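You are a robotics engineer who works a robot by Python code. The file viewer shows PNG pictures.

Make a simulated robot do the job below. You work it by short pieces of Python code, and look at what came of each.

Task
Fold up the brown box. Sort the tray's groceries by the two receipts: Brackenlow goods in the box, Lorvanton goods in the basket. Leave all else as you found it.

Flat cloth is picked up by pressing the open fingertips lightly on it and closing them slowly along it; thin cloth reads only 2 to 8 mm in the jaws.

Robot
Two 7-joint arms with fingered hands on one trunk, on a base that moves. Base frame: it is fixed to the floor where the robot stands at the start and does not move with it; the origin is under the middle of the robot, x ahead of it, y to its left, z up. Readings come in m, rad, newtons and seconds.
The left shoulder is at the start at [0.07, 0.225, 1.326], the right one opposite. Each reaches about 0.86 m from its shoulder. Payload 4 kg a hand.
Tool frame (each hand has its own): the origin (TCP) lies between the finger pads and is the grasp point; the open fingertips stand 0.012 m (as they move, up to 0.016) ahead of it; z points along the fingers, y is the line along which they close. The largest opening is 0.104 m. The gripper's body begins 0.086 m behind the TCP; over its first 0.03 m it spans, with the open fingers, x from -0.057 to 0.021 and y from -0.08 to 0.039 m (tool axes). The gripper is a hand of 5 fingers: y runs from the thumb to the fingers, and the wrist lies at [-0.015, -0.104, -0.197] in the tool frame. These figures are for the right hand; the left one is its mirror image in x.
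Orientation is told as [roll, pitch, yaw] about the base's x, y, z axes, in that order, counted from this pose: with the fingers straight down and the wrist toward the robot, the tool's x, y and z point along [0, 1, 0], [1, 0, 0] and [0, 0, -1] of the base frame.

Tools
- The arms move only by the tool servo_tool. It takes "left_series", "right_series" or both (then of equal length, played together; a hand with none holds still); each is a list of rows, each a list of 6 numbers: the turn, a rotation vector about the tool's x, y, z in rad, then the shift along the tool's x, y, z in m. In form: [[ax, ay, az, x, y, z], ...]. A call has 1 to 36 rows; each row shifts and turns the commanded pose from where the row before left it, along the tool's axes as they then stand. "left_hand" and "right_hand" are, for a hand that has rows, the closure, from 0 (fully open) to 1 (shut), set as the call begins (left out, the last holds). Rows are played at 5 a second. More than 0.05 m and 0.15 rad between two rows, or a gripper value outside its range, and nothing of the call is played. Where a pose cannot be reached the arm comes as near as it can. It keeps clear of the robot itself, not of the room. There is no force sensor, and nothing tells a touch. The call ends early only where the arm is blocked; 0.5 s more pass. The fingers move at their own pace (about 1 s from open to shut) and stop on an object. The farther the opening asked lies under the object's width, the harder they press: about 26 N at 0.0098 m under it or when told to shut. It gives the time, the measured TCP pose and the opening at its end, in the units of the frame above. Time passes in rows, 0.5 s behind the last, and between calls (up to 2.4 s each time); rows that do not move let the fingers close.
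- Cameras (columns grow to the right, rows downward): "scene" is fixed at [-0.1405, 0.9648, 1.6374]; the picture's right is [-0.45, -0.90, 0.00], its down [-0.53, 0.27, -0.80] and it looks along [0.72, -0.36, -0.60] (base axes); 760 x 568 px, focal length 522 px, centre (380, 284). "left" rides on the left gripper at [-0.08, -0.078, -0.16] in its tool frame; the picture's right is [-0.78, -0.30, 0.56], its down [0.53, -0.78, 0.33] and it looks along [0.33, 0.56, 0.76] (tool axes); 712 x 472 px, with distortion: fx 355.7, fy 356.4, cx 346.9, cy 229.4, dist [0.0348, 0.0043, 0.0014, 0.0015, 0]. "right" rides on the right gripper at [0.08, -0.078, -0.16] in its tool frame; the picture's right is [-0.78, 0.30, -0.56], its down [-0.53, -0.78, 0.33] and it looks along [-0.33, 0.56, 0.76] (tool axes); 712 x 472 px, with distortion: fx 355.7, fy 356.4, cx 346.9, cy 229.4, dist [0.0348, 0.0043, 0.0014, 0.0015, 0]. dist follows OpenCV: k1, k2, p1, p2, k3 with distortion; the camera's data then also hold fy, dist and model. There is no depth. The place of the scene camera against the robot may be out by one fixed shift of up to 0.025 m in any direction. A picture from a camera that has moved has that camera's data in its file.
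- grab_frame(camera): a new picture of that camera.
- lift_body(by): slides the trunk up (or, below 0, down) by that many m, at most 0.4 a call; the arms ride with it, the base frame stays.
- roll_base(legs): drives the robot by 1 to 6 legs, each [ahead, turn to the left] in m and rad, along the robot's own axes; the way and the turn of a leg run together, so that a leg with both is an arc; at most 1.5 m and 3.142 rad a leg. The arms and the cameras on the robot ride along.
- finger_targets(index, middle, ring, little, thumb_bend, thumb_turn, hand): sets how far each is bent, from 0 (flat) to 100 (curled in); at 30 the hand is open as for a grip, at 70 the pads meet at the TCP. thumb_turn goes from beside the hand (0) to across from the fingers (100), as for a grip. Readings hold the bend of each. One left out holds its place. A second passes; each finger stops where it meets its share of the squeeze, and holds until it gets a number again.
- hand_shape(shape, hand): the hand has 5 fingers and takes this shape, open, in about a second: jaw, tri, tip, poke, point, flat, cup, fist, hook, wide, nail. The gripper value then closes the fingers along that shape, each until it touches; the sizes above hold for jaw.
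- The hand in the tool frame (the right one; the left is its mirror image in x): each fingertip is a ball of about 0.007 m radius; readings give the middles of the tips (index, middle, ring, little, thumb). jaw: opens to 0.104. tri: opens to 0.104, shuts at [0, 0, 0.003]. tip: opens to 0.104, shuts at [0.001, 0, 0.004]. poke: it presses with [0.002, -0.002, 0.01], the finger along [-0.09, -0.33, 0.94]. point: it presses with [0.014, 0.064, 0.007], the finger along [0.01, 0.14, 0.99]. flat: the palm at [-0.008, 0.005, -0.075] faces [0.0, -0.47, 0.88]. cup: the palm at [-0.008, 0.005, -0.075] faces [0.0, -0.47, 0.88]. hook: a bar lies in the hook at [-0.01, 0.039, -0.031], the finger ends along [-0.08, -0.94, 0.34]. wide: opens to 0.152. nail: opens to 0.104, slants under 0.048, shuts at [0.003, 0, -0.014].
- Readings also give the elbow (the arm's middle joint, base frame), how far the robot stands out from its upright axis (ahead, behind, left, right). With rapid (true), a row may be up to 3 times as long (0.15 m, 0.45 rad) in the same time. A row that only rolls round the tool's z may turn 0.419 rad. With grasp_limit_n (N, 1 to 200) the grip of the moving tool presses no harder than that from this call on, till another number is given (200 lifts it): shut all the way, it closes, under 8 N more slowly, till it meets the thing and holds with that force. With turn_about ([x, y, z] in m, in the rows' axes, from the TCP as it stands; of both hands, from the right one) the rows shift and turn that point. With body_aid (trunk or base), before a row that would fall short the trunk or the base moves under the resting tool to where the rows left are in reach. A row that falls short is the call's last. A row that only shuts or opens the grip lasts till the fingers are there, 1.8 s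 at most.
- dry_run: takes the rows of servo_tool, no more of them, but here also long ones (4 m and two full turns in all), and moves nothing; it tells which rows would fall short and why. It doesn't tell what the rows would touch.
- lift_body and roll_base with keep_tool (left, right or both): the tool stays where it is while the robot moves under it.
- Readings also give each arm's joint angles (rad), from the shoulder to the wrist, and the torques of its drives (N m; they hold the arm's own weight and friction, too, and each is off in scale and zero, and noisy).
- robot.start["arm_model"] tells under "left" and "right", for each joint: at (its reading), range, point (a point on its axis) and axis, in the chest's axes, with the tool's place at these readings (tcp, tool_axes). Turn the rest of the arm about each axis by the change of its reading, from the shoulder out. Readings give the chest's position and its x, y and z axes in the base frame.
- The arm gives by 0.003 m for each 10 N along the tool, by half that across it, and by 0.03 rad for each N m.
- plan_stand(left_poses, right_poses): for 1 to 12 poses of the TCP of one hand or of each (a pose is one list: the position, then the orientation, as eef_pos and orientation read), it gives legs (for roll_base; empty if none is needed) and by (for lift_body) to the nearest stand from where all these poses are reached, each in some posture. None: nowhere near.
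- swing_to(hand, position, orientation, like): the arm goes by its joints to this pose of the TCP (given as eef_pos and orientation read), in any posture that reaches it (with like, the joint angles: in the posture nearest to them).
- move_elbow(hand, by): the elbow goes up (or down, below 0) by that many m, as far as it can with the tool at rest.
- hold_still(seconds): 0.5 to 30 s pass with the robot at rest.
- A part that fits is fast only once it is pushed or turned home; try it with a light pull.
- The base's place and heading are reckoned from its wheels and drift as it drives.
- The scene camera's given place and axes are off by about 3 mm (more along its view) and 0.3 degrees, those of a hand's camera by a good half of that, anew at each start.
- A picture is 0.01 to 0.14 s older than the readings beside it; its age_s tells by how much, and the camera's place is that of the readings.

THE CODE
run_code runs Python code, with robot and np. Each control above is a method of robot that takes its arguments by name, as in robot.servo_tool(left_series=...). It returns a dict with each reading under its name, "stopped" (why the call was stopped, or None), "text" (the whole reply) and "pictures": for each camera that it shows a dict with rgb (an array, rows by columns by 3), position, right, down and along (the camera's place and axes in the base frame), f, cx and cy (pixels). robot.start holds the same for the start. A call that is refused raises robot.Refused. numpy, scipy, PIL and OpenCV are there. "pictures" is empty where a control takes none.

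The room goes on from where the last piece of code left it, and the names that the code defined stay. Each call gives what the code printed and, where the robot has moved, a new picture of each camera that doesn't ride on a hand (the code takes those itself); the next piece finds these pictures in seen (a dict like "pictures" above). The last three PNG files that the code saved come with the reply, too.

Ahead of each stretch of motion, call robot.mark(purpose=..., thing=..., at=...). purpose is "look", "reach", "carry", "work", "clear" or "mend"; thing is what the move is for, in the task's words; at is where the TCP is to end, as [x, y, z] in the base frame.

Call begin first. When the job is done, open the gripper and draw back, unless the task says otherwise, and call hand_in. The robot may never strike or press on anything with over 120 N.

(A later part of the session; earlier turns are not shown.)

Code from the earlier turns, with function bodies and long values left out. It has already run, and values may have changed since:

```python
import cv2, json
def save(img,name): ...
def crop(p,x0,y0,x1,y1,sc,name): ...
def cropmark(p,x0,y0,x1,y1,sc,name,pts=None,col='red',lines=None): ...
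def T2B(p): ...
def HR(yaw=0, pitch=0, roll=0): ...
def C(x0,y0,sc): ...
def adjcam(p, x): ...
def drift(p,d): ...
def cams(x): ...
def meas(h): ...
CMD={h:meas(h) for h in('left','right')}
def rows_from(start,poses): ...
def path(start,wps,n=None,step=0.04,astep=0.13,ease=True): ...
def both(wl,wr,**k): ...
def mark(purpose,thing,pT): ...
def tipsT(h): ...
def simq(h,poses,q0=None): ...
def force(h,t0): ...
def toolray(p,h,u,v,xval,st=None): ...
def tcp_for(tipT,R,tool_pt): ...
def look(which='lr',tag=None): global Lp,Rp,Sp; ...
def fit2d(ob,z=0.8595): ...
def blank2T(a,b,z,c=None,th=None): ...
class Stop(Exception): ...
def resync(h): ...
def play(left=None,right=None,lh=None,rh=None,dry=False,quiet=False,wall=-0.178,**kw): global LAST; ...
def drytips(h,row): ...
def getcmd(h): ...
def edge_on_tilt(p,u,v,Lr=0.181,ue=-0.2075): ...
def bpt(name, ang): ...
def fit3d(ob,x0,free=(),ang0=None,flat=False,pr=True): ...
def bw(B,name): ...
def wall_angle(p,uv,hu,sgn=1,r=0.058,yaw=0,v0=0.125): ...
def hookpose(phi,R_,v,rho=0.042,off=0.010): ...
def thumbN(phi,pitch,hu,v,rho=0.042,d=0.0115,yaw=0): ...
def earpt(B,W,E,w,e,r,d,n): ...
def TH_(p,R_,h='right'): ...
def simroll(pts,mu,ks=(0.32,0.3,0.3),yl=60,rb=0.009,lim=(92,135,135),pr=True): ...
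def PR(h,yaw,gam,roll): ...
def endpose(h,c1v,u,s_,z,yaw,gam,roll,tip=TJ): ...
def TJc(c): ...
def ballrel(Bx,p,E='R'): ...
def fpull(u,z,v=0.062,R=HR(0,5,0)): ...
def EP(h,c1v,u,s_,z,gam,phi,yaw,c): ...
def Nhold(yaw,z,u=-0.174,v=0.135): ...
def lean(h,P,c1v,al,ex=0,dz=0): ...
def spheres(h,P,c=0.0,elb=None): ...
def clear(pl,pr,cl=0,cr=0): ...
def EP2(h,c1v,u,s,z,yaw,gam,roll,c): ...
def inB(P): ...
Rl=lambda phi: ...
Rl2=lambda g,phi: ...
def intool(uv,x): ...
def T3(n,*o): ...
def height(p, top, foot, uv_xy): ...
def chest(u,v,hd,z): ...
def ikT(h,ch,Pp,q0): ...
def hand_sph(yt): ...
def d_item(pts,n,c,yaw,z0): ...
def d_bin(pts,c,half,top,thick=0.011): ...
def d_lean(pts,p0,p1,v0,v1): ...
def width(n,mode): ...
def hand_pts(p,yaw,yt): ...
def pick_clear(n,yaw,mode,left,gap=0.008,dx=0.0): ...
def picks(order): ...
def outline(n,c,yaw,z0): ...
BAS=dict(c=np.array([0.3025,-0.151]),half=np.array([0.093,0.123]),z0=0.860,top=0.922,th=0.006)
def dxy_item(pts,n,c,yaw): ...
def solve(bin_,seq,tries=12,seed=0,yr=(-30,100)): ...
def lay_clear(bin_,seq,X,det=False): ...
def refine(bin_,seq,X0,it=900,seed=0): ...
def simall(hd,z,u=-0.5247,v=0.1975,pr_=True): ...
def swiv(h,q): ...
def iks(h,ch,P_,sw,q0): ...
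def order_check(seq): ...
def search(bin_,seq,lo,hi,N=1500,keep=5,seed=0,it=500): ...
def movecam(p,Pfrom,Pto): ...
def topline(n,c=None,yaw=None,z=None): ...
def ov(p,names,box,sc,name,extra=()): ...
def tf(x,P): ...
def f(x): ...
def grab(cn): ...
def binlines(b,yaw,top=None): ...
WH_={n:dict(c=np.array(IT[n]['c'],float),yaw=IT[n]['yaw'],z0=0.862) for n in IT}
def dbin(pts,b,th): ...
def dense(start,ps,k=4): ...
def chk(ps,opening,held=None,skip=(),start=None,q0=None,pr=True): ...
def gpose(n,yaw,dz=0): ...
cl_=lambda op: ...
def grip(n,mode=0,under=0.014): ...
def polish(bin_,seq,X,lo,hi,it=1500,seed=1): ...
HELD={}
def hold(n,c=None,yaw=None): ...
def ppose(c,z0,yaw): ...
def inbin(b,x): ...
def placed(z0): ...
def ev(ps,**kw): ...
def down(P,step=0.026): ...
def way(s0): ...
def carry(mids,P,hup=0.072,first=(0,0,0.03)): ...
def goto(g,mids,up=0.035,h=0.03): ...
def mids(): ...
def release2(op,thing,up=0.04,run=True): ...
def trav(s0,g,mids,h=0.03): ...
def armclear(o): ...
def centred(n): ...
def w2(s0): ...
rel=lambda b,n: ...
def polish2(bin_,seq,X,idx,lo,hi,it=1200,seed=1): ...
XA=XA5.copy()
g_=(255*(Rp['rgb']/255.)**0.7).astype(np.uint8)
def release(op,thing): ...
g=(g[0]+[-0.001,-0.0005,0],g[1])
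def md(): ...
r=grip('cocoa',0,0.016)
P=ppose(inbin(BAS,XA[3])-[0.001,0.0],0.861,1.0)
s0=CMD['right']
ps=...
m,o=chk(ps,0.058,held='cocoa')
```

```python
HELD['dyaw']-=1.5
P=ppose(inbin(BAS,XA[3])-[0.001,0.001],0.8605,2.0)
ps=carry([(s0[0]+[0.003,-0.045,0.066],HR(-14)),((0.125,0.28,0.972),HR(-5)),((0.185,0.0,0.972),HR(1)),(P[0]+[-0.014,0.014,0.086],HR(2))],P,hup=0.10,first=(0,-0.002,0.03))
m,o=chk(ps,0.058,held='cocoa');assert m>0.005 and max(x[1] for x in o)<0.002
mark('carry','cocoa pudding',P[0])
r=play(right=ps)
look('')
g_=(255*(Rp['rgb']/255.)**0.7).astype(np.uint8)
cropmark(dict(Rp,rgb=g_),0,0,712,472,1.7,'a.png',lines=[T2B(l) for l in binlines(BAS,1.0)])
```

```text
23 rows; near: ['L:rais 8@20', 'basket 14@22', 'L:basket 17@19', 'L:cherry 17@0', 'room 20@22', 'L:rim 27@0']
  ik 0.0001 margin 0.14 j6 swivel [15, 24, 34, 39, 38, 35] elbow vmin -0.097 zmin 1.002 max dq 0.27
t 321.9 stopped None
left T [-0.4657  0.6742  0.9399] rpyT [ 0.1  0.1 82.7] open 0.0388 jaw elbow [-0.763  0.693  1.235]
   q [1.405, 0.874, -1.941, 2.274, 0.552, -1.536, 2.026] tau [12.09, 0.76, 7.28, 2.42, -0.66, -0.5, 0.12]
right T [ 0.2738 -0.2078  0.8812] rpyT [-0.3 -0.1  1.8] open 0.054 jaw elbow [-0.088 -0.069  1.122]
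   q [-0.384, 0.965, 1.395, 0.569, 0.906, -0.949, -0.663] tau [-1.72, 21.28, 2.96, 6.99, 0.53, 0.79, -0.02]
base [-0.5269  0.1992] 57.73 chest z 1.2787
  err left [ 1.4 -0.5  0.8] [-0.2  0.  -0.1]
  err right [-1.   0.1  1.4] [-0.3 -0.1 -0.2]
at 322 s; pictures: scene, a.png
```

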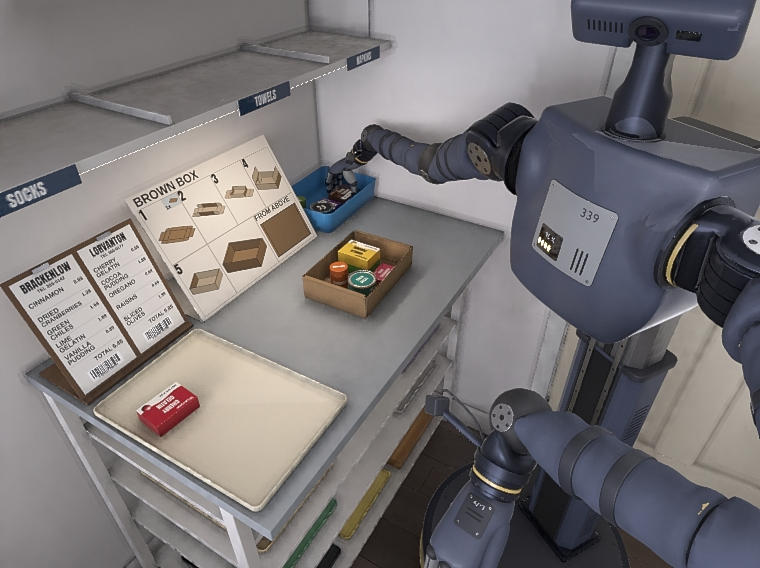

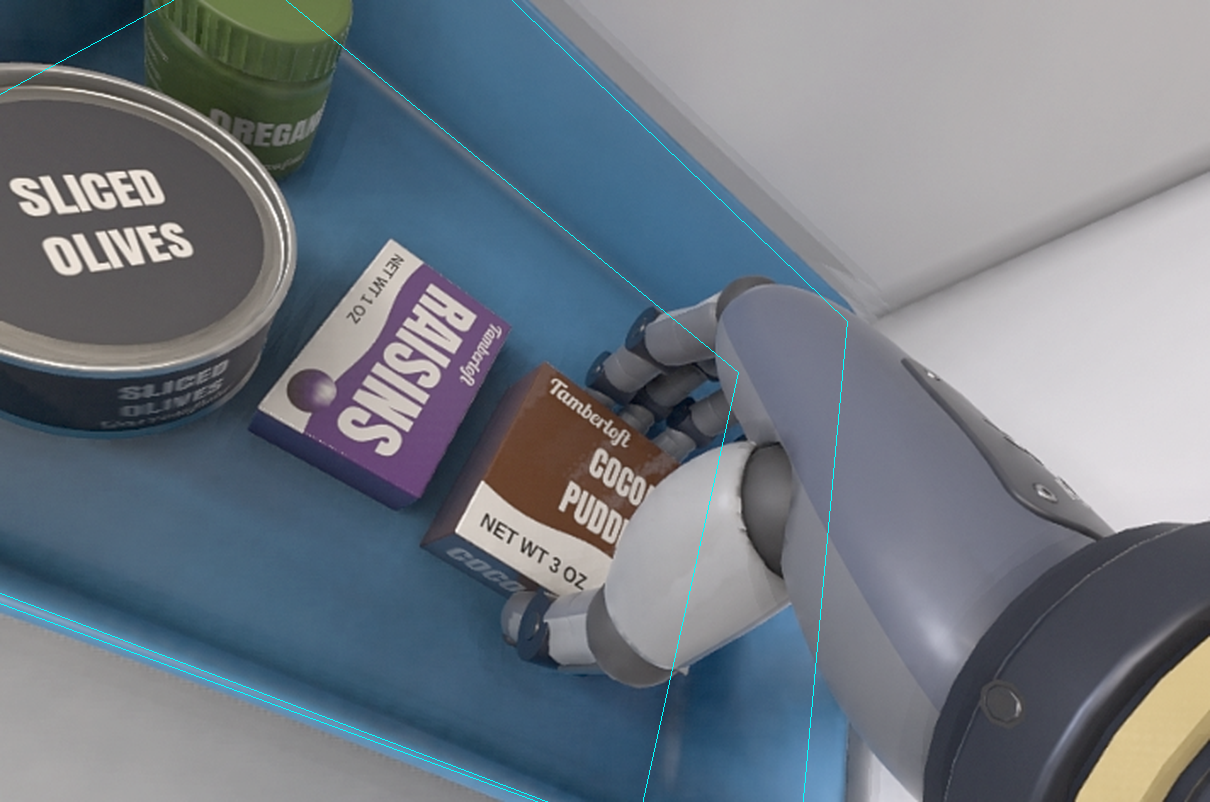

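```python
placed(0.862)
g=gpose('cherry',-6,-0.0005);g=(g[0]+[-0.0015,-0.0005,0],g[1])
def md(): s0=CMD['right'];return [(s0[0]+[-0.012,0.018,0.076],HR(2)),((0.18,0.0,0.968),HR(2)),((0.125,0.33,0.958),HR(0)),(g[0]+[0.002,-0.045,0.05],HR(-5))]
m,o=chk(goto(g,md(),up=0.04),0.080);armclear(o);print(o[-1][0].round(2));assert m>0.004 and max(x[1] for x in o)<0.002
release(0.080,'cocoa pudding')
ps=goto(g,md(),up=0.04)
mark('reach','cherry gelatin',g[0])
r=play(right=ps)
look('')
cropmark(Rp,150,100,600,472,2.6,'a.png',lines=[T2B(topline(n,WH_[n]['c'])) for n in('cherry',)],pts=[T2B(t) for t in tipsT('right')])
```

```text
placed cocoa [ 0.2727 -0.2154  0.862 ] 0.1
25 rows; near: ['cocoa 6@0', 'cherry 7@22', 'basket 12@0', 'room 20@0', 'box 27@12', 'rais 30@0']
  ik 0.0001 margin 0.23 j6 swivel [33, 37, 35, 28, 18, 16] elbow vmin -0.092 zmin 1.001 max dq 0.31
  arm-box mm 35 @ 15 elbow end [-0.143  0.361  1.098]
[ 0.93  0.04 -0.3   0.66 -0.36 -1.38  1.32]
released, opening 0.082
t 329.0 stopped None
left T [-0.466   0.6748  0.9396] rpyT [-0.   0.1 82.7] open 0.0388 jaw elbow [-0.763  0.693  1.235]
   q [1.405, 0.876, -1.939, 2.276, 0.553, -1.538, 2.026] tau [12.17, 1.79, 7.68, 2.57, -0.64, -0.39, 0.08]
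right T [0.095  0.6489 0.8804] rpyT [-0.1 -0.1 -6. ] open 0.082 jaw elbow [-0.148  0.364  1.1  ]
   q [0.939, 0.033, -0.26, 0.644, -0.393, -1.368, 1.304] tau [19.45, 0.28, 0.42, 7.22, -0.82, 0.19, 0.0]
base [-0.5269  0.1992] 57.73 chest z 1.2789
  err left [1.  0.  0.5] [-0.2 -0.1 -0.1]
  err right [ 1.   2.9 -0.1] [-0.1 -0.1 -0. ]
at 329 s; pictures: scene, a.png
```

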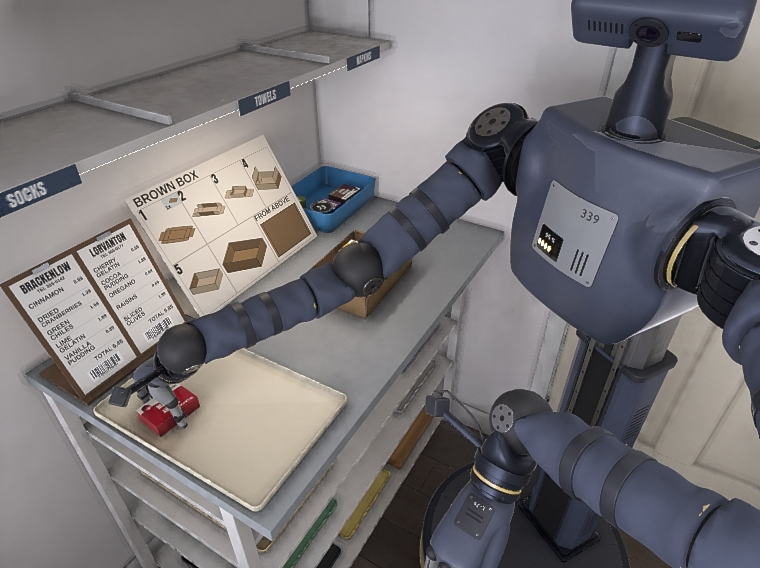

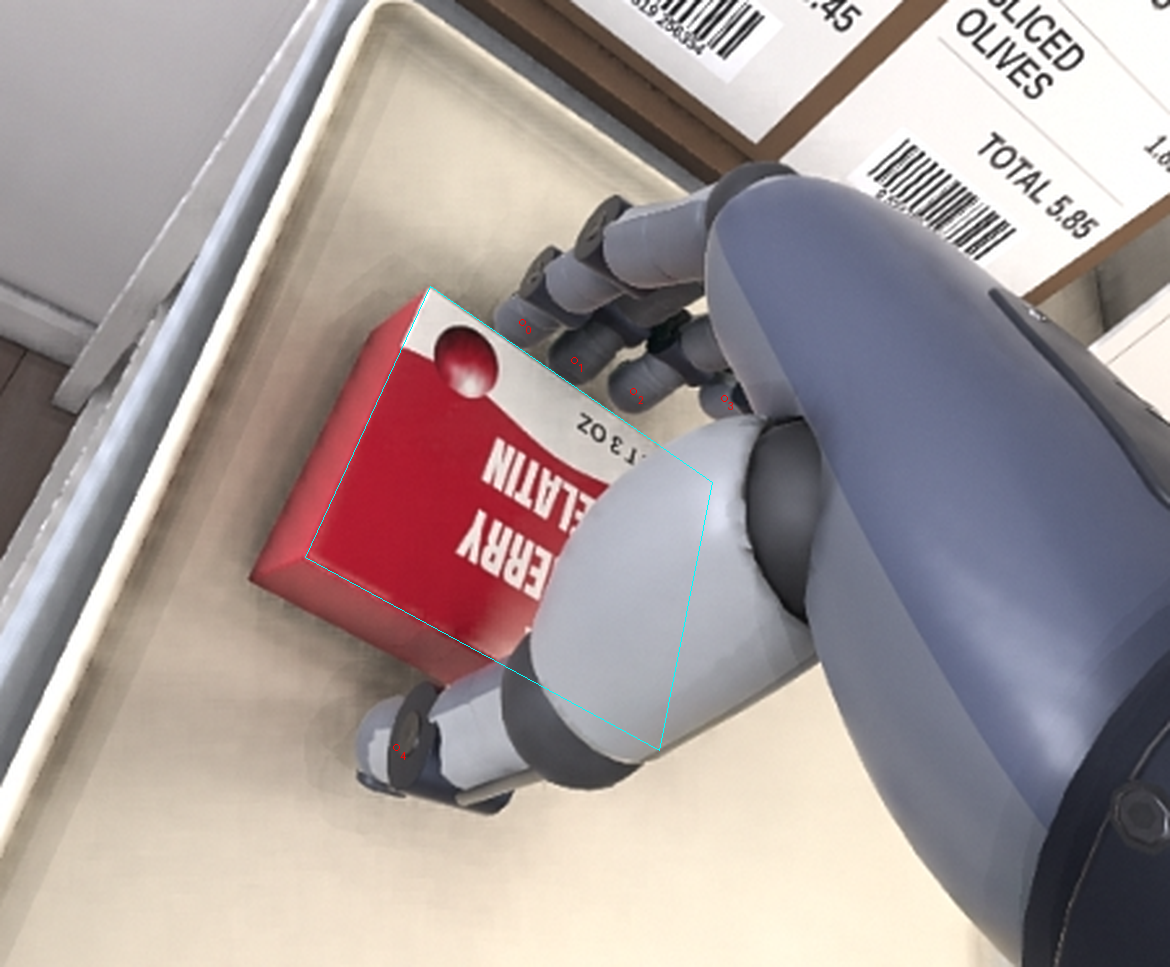

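```python
r=grip('cherry',0,0.016);print(r['right_bend'])
look('')
hold('cherry',centred('cherry'))
cropmark(Rp,200,150,500,420,3.5,'a.png',lines=[T2B(topline('cherry',centred('cherry')))])
P=ppose(WH_['cocoa']['c']+[0.0005,0.0],0.8872,1.0);s0=CMD['right']
ps=carry([(s0[0]+[0.004,-0.045,0.066],HR(-5)),((0.13,0.30,0.972),HR(0)),((0.185,0.0,0.972),HR(1)),(P[0]+[-0.014,0.018,0.06],HR(1))],P,hup=0.06,first=(0,-0.002,0.03))
m,o=chk(ps,0.058,held='cherry',skip=['cocoa']);armclear(o);print(o[-1][0].round(2),P[0]);print([p[0].round(3).tolist() for p in ps[-8:]])
```

```text
t 330.3 opening 0.0551 tips [[0.0071, 0.0339, 0.0043], [-0.0106, 0.0335, 0.0043], [-0.0282, 0.0343, -0.0001], [-0.0427, 0.0334, -0.0122], [0.001, -0.0383, 0.0032]] [0.0951 0.6484 0.8803]
[49.0, 49.0, 50.0, 52.0, 49.0, 99.0]
held cherry bottom centre in tool [-0.0078 -0.0015  0.0183] dyaw 0.0
25 rows; near: ['L:rais 10@24', 'basket 16@24', 'L:basket 17@23', 'room 22@21', 'L:rim 27@0', 'L:box 31@9']
  ik 0.0001 margin 0.19 j6 swivel [13, 18, 29, 36, 36, 33] elbow vmin -0.092 zmin 1.000 max dq 0.26
  arm-box mm 35 @ 7 elbow end [-0.103 -0.077  1.118]
[-0.44  0.95  1.42  0.68  0.89 -1.01 -0.57] [ 0.2746 -0.2076  0.9055]
[[0.206, -0.068, 0.971], [0.222, -0.112, 0.97], [0.24, -0.152, 0.969], [0.258, -0.186, 0.966], [0.275, -0.208, 0.938], [0.275, -0.208, 0.918], [0.275, -0.208, 0.91], [0.275, -0.208, 0.906]]
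at 330 s; pictures: scene, a.png
```

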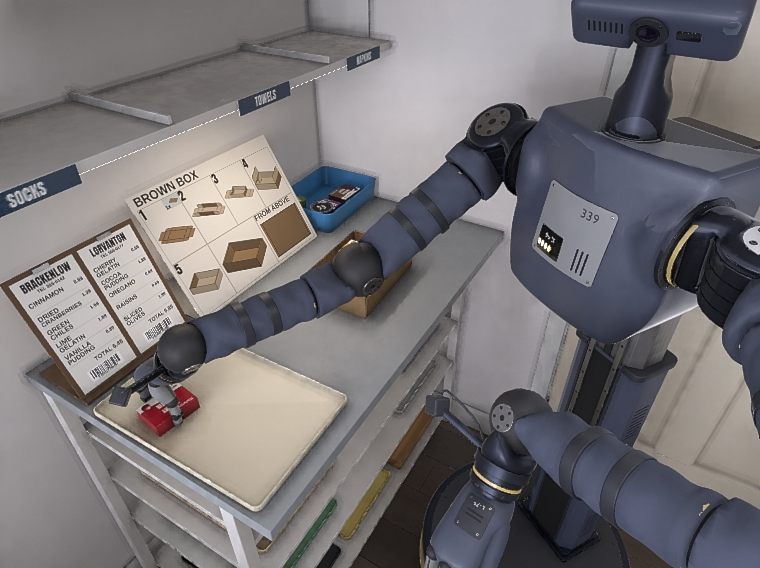

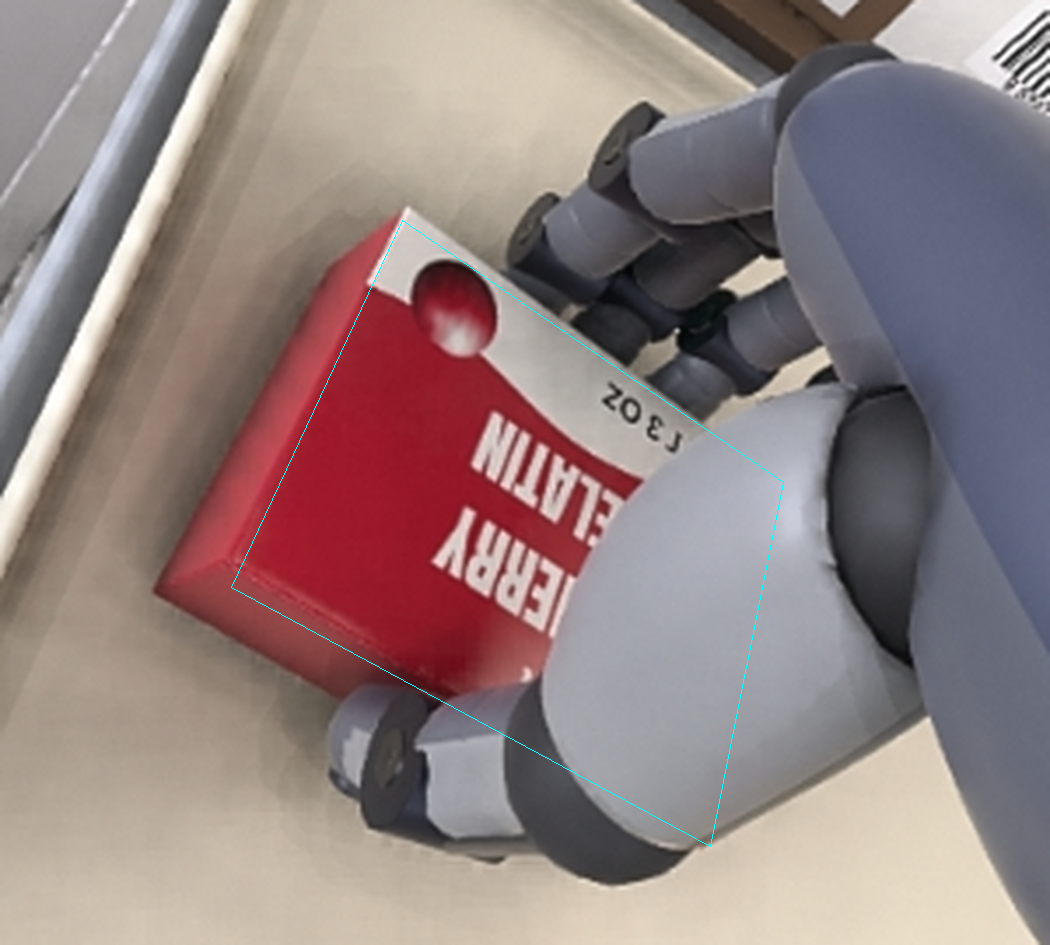

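```python
HELD['dyaw']-=1.5;HELD['bot']=HELD['bot']+[0,0.001,0];HELD['pts']=HELD['pts']+[0,0.001,0]
P=ppose(WH_['cocoa']['c']+[0.0005,0.0],0.8868,2.0)
ps=carry([(s0[0]+[0.004,-0.045,0.066],HR(-5)),((0.13,0.30,0.972),HR(0)),((0.185,0.0,0.972),HR(1)),(P[0]+[-0.012,0.015,0.06],HR(2))],P,hup=0.06,first=(0,-0.002,0.03))
m,o=chk(ps,0.058,held='cherry',skip=['cocoa']);assert m>0.005 and max(x[1] for x in o)<0.002
mark('carry','cherry gelatin',P[0])
r=play(right=ps)
look('')
g_=(255*(Rp['rgb']/255.)**0.7).astype(np.uint8)
crop(g_,0,0,712,472,1.7,'a.png')
```

```text
25 rows; near: ['L:rais 10@24', 'L:basket 16@23', 'basket 17@24', 'room 20@21', 'L:rim 27@0', 'L:box 31@9']
  ik 0.0001 margin 0.19 j6 swivel [13, 18, 29, 36, 36, 33] elbow vmin -0.093 zmin 1.000 max dq 0.25
t 335.6 stopped None
left T [-0.4662  0.6746  0.9398] rpyT [-0.   0.1 82.7] open 0.0388 jaw elbow [-0.763  0.693  1.235]
   q [1.407, 0.876, -1.939, 2.276, 0.555, -1.538, 2.025] tau [11.8, 0.79, 7.21, 2.2, -0.69, -0.43, 0.11]
right T [ 0.2755 -0.206   0.9103] rpyT [-0.3 -0.3  1.8] open 0.0542 jaw elbow [-0.103 -0.074  1.117]
   q [-0.431, 0.948, 1.433, 0.688, 0.88, -1.023, -0.588] tau [-2.05, 17.19, 2.2, 5.69, 0.07, 0.55, -0.04]
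base [-0.5269  0.1992] 57.73 chest z 1.2784
  err left [ 0.8 -0.2  0.7] [-0.2 -0.1 -0.1]
  err right [2.  1.6 5.2] [-0.3 -0.4 -0.2]
at 336 s; pictures: scene, a.png
```

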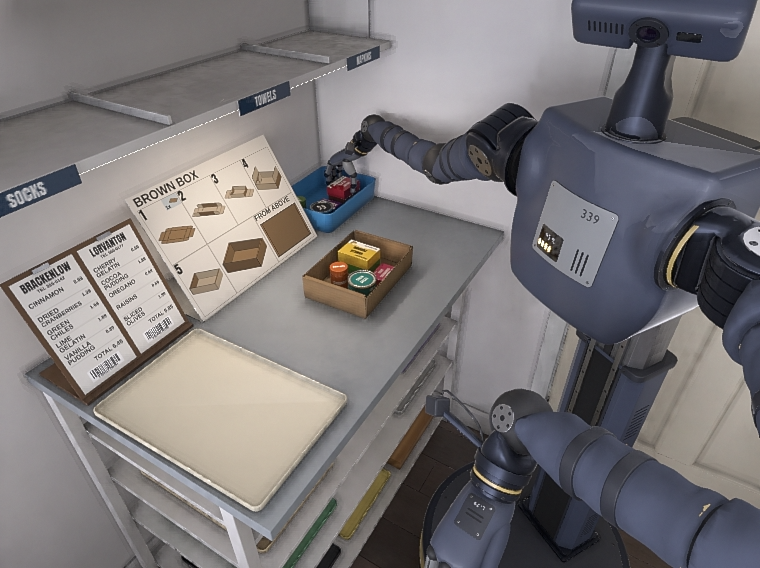

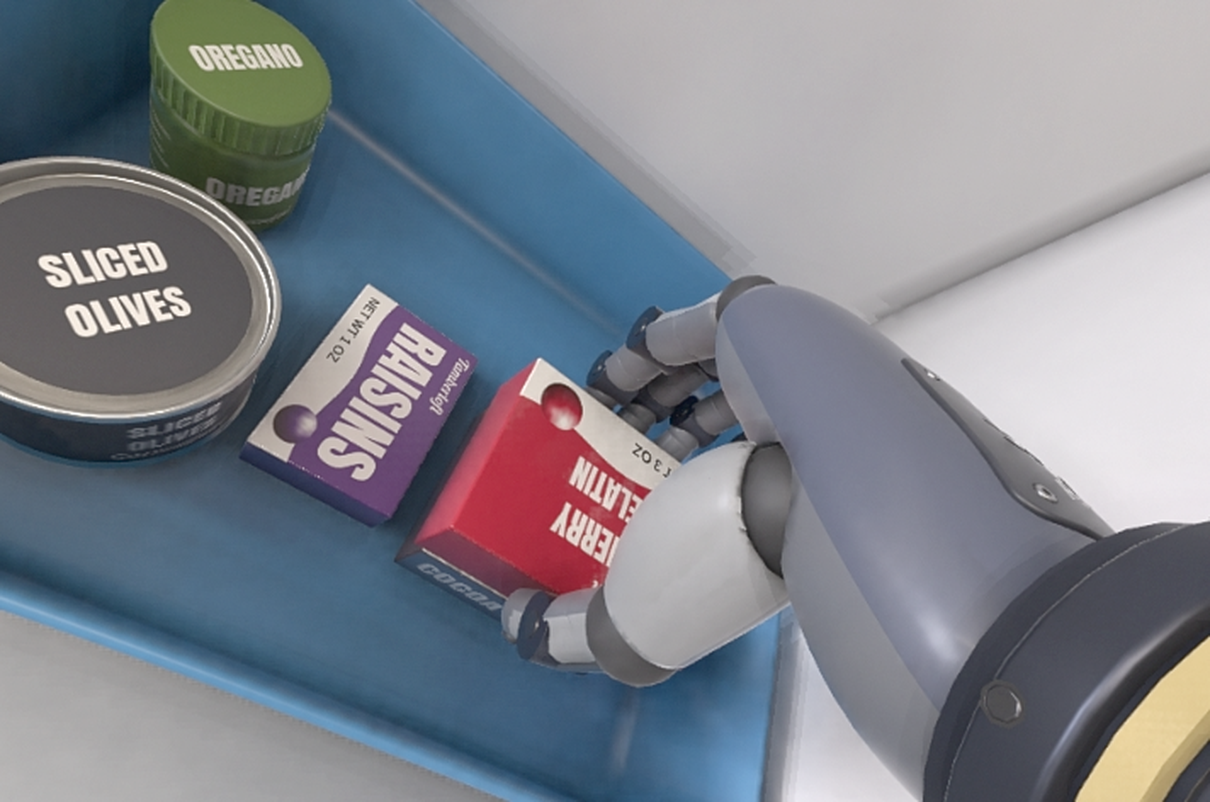

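```python
placed(0.892)
p1=release2(0.080,'cherry gelatin',up=0.04,run=False);m1,o1=chk(p1,0.080)
def back(s0): return path(s0,[(s0[0]+[-0.02,0.02,0.035],HR(3)),((0.09,-0.10,1.04),HR(8))],step=0.04)
m,o=chk(back(p1[-1]),0.104,start=p1[-1],q0=o1[-1][0]);armclear(o);print(o[-1][0].round(2))
assert m1>0.003 and m>0.004 and max(x[1] for x in o)<0.002
release2(0.080,'cherry gelatin',up=0.04)
ps=back(CMD['right']);mark('clear','cherry gelatin',ps[-1][0])
r=play(right=ps,rh=0.0,lh=0.0)
look('r')
crop(Sp,280,150,430,330,6,'a.png')
save(Sp['rgb'],'s.png')
```

```text
placed cherry [ 0.2753 -0.2138  0.892 ] 0.3
6 rows; near: ['cherry 6@0', 'basket 11@0', 'cocoa 13@0', 'room 20@0', 'rais 35@0', 'back 66@0']
  ik 0.0001 margin 0.64 j4 swivel [32, 32, 32, 32, 32, 33] elbow vmin -0.086 zmin 1.118 max dq 0.05
7 rows; near: ['basket 21@0', 'room 22@0', 'cherry 32@0', 'shelf 40@2', 'cocoa 59@0', 'back 61@0']
  ik 0.0000 margin 0.37 j6 swivel [33, 34, 34, 34, 34, 34] elbow vmin -0.104 zmin 1.048 max dq 0.21
  arm-box mm 138 @ 6 elbow end [-0.256 -0.098  1.048]
[-0.64  0.45  1.66  1.95  0.94 -1.64 -0.16]
released, opening 0.0802
t 339.3 stopped None
left T [-0.4658  0.6744  0.9398] rpyT [ 0.1  0.1 82.7] open 0.0957 jaw elbow [-0.763  0.693  1.235]
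   q [1.405, 0.876, -1.939, 2.276, 0.553, -1.538, 2.026] tau [12.34, 2.06, 7.72, 2.37, -0.64, -0.39, 0.07]
right T [ 0.0903 -0.0996  1.0415] rpyT [-0.2 -0.3  7.9] open 0.098 jaw elbow [-0.256 -0.102  1.051]
   q [-0.648, 0.449, 1.66, 1.955, 0.946, -1.62, -0.147] tau [-5.67, 11.6, 4.5, 4.32, 0.17, 0.71, -0.04]
base [-0.5268  0.1993] 57.73 chest z 1.2792
  err left [ 1.3 -0.3  0.7] [-0.2  0.  -0.1]
  err right [0.3 0.4 1.5] [-0.2 -0.3 -0.1]
at 339 s; pictures: scene, r.png, a.png, s.png
```

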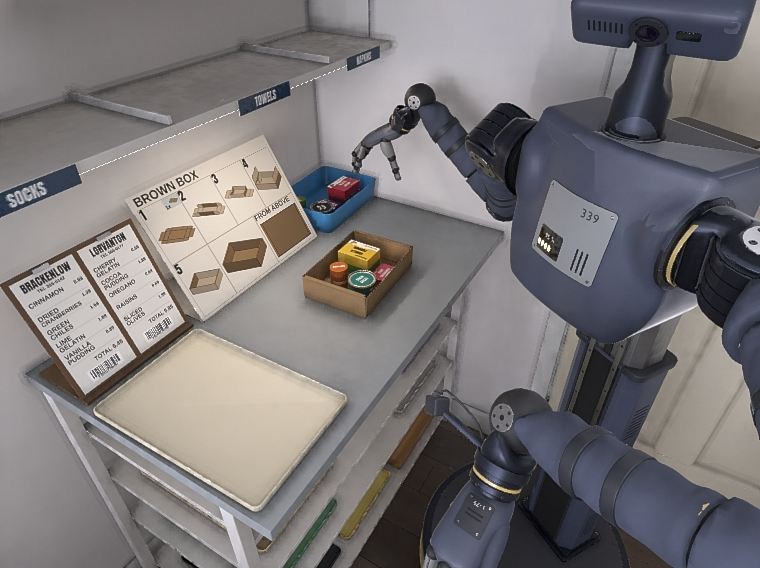

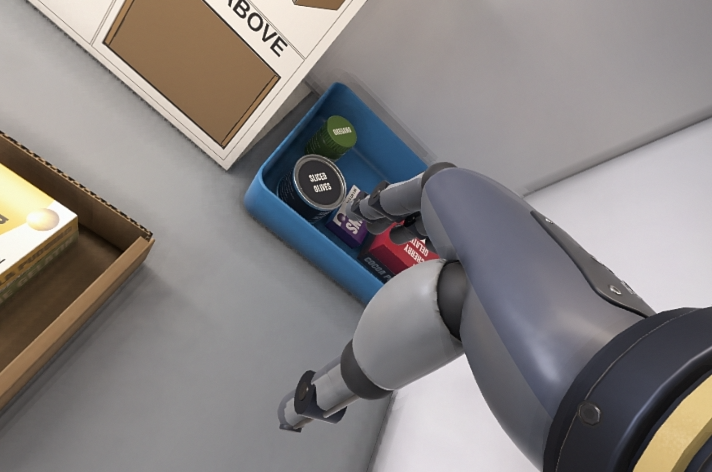

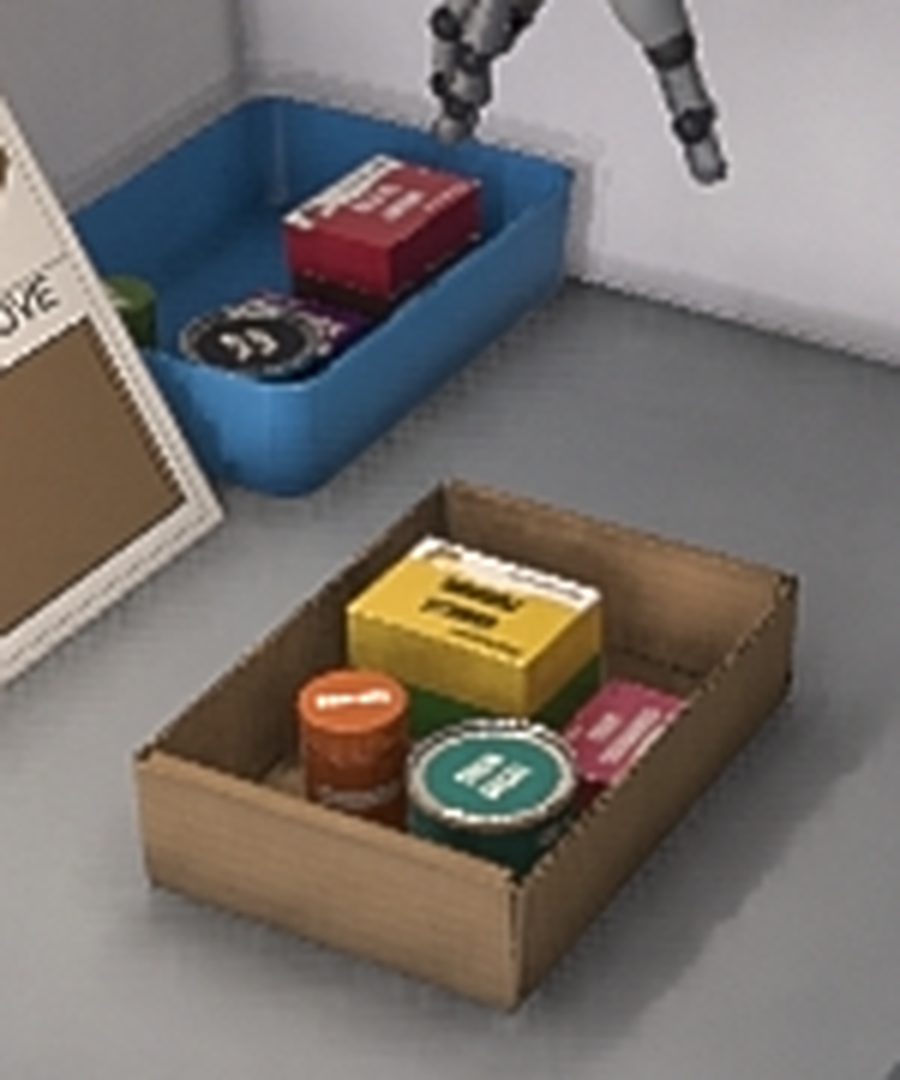

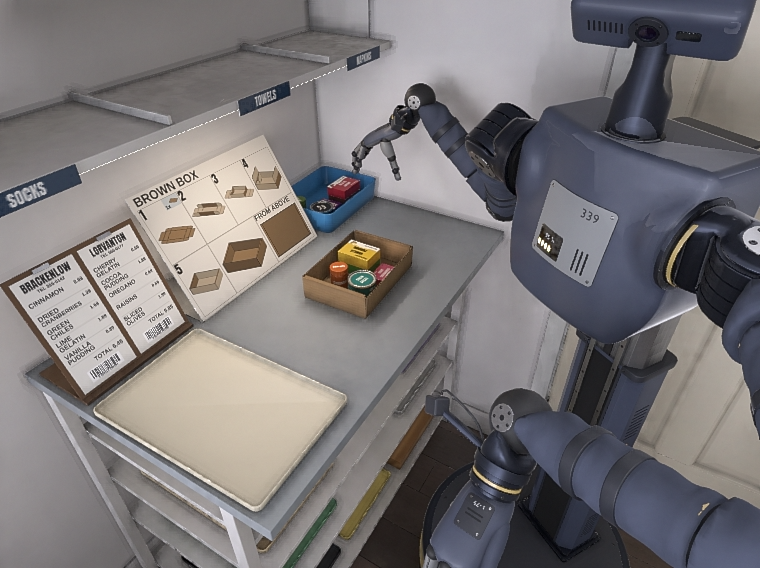

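```python
a=robot.start['pictures']['scene']['rgb'];b=Sp['rgb']
d=np.clip(np.abs(cv2.GaussianBlur(a,(3,3),0).astype(int)-cv2.GaussianBlur(b,(3,3),0).astype(int))*3,0,255).astype(np.uint8)
save(np.hstack([a[:,:560],b[:,:560],d[:,:560]]),'a.png')
```

```text
at 339 s; pictures: a.png
```

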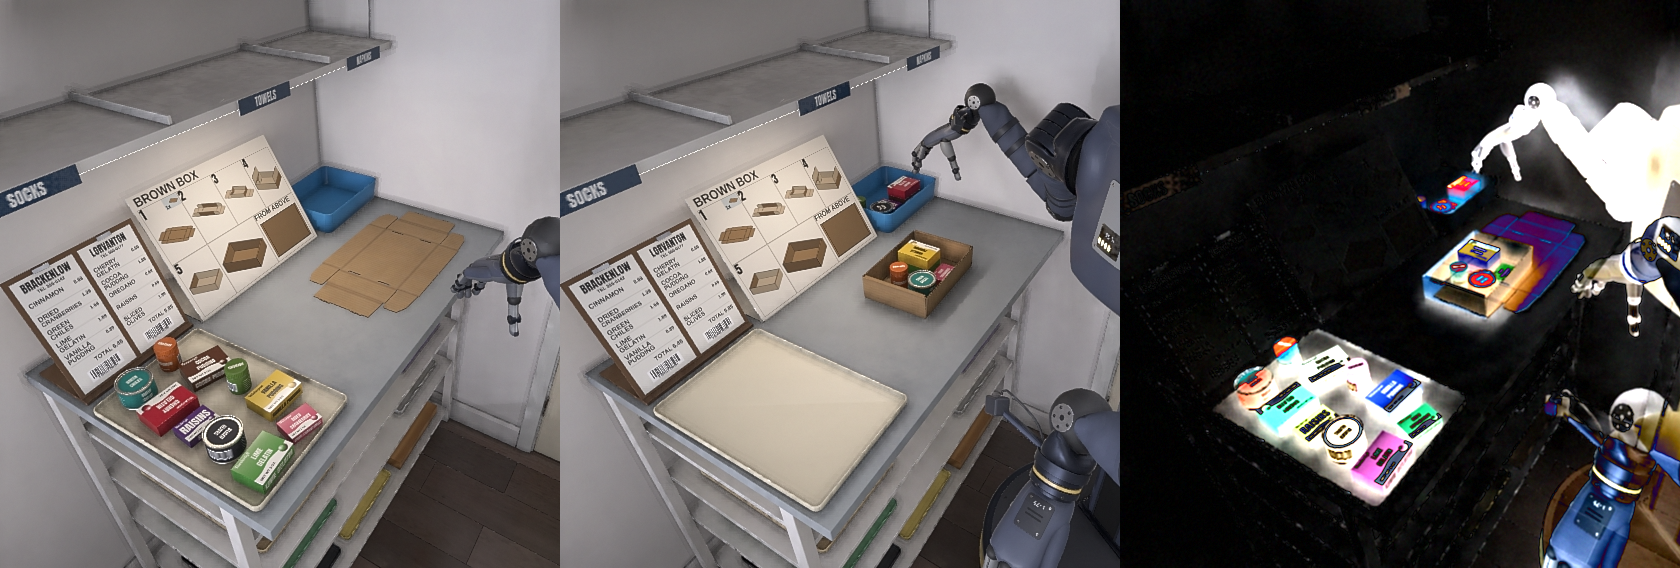

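Request:
hand_in()

```text
Handed in.
```

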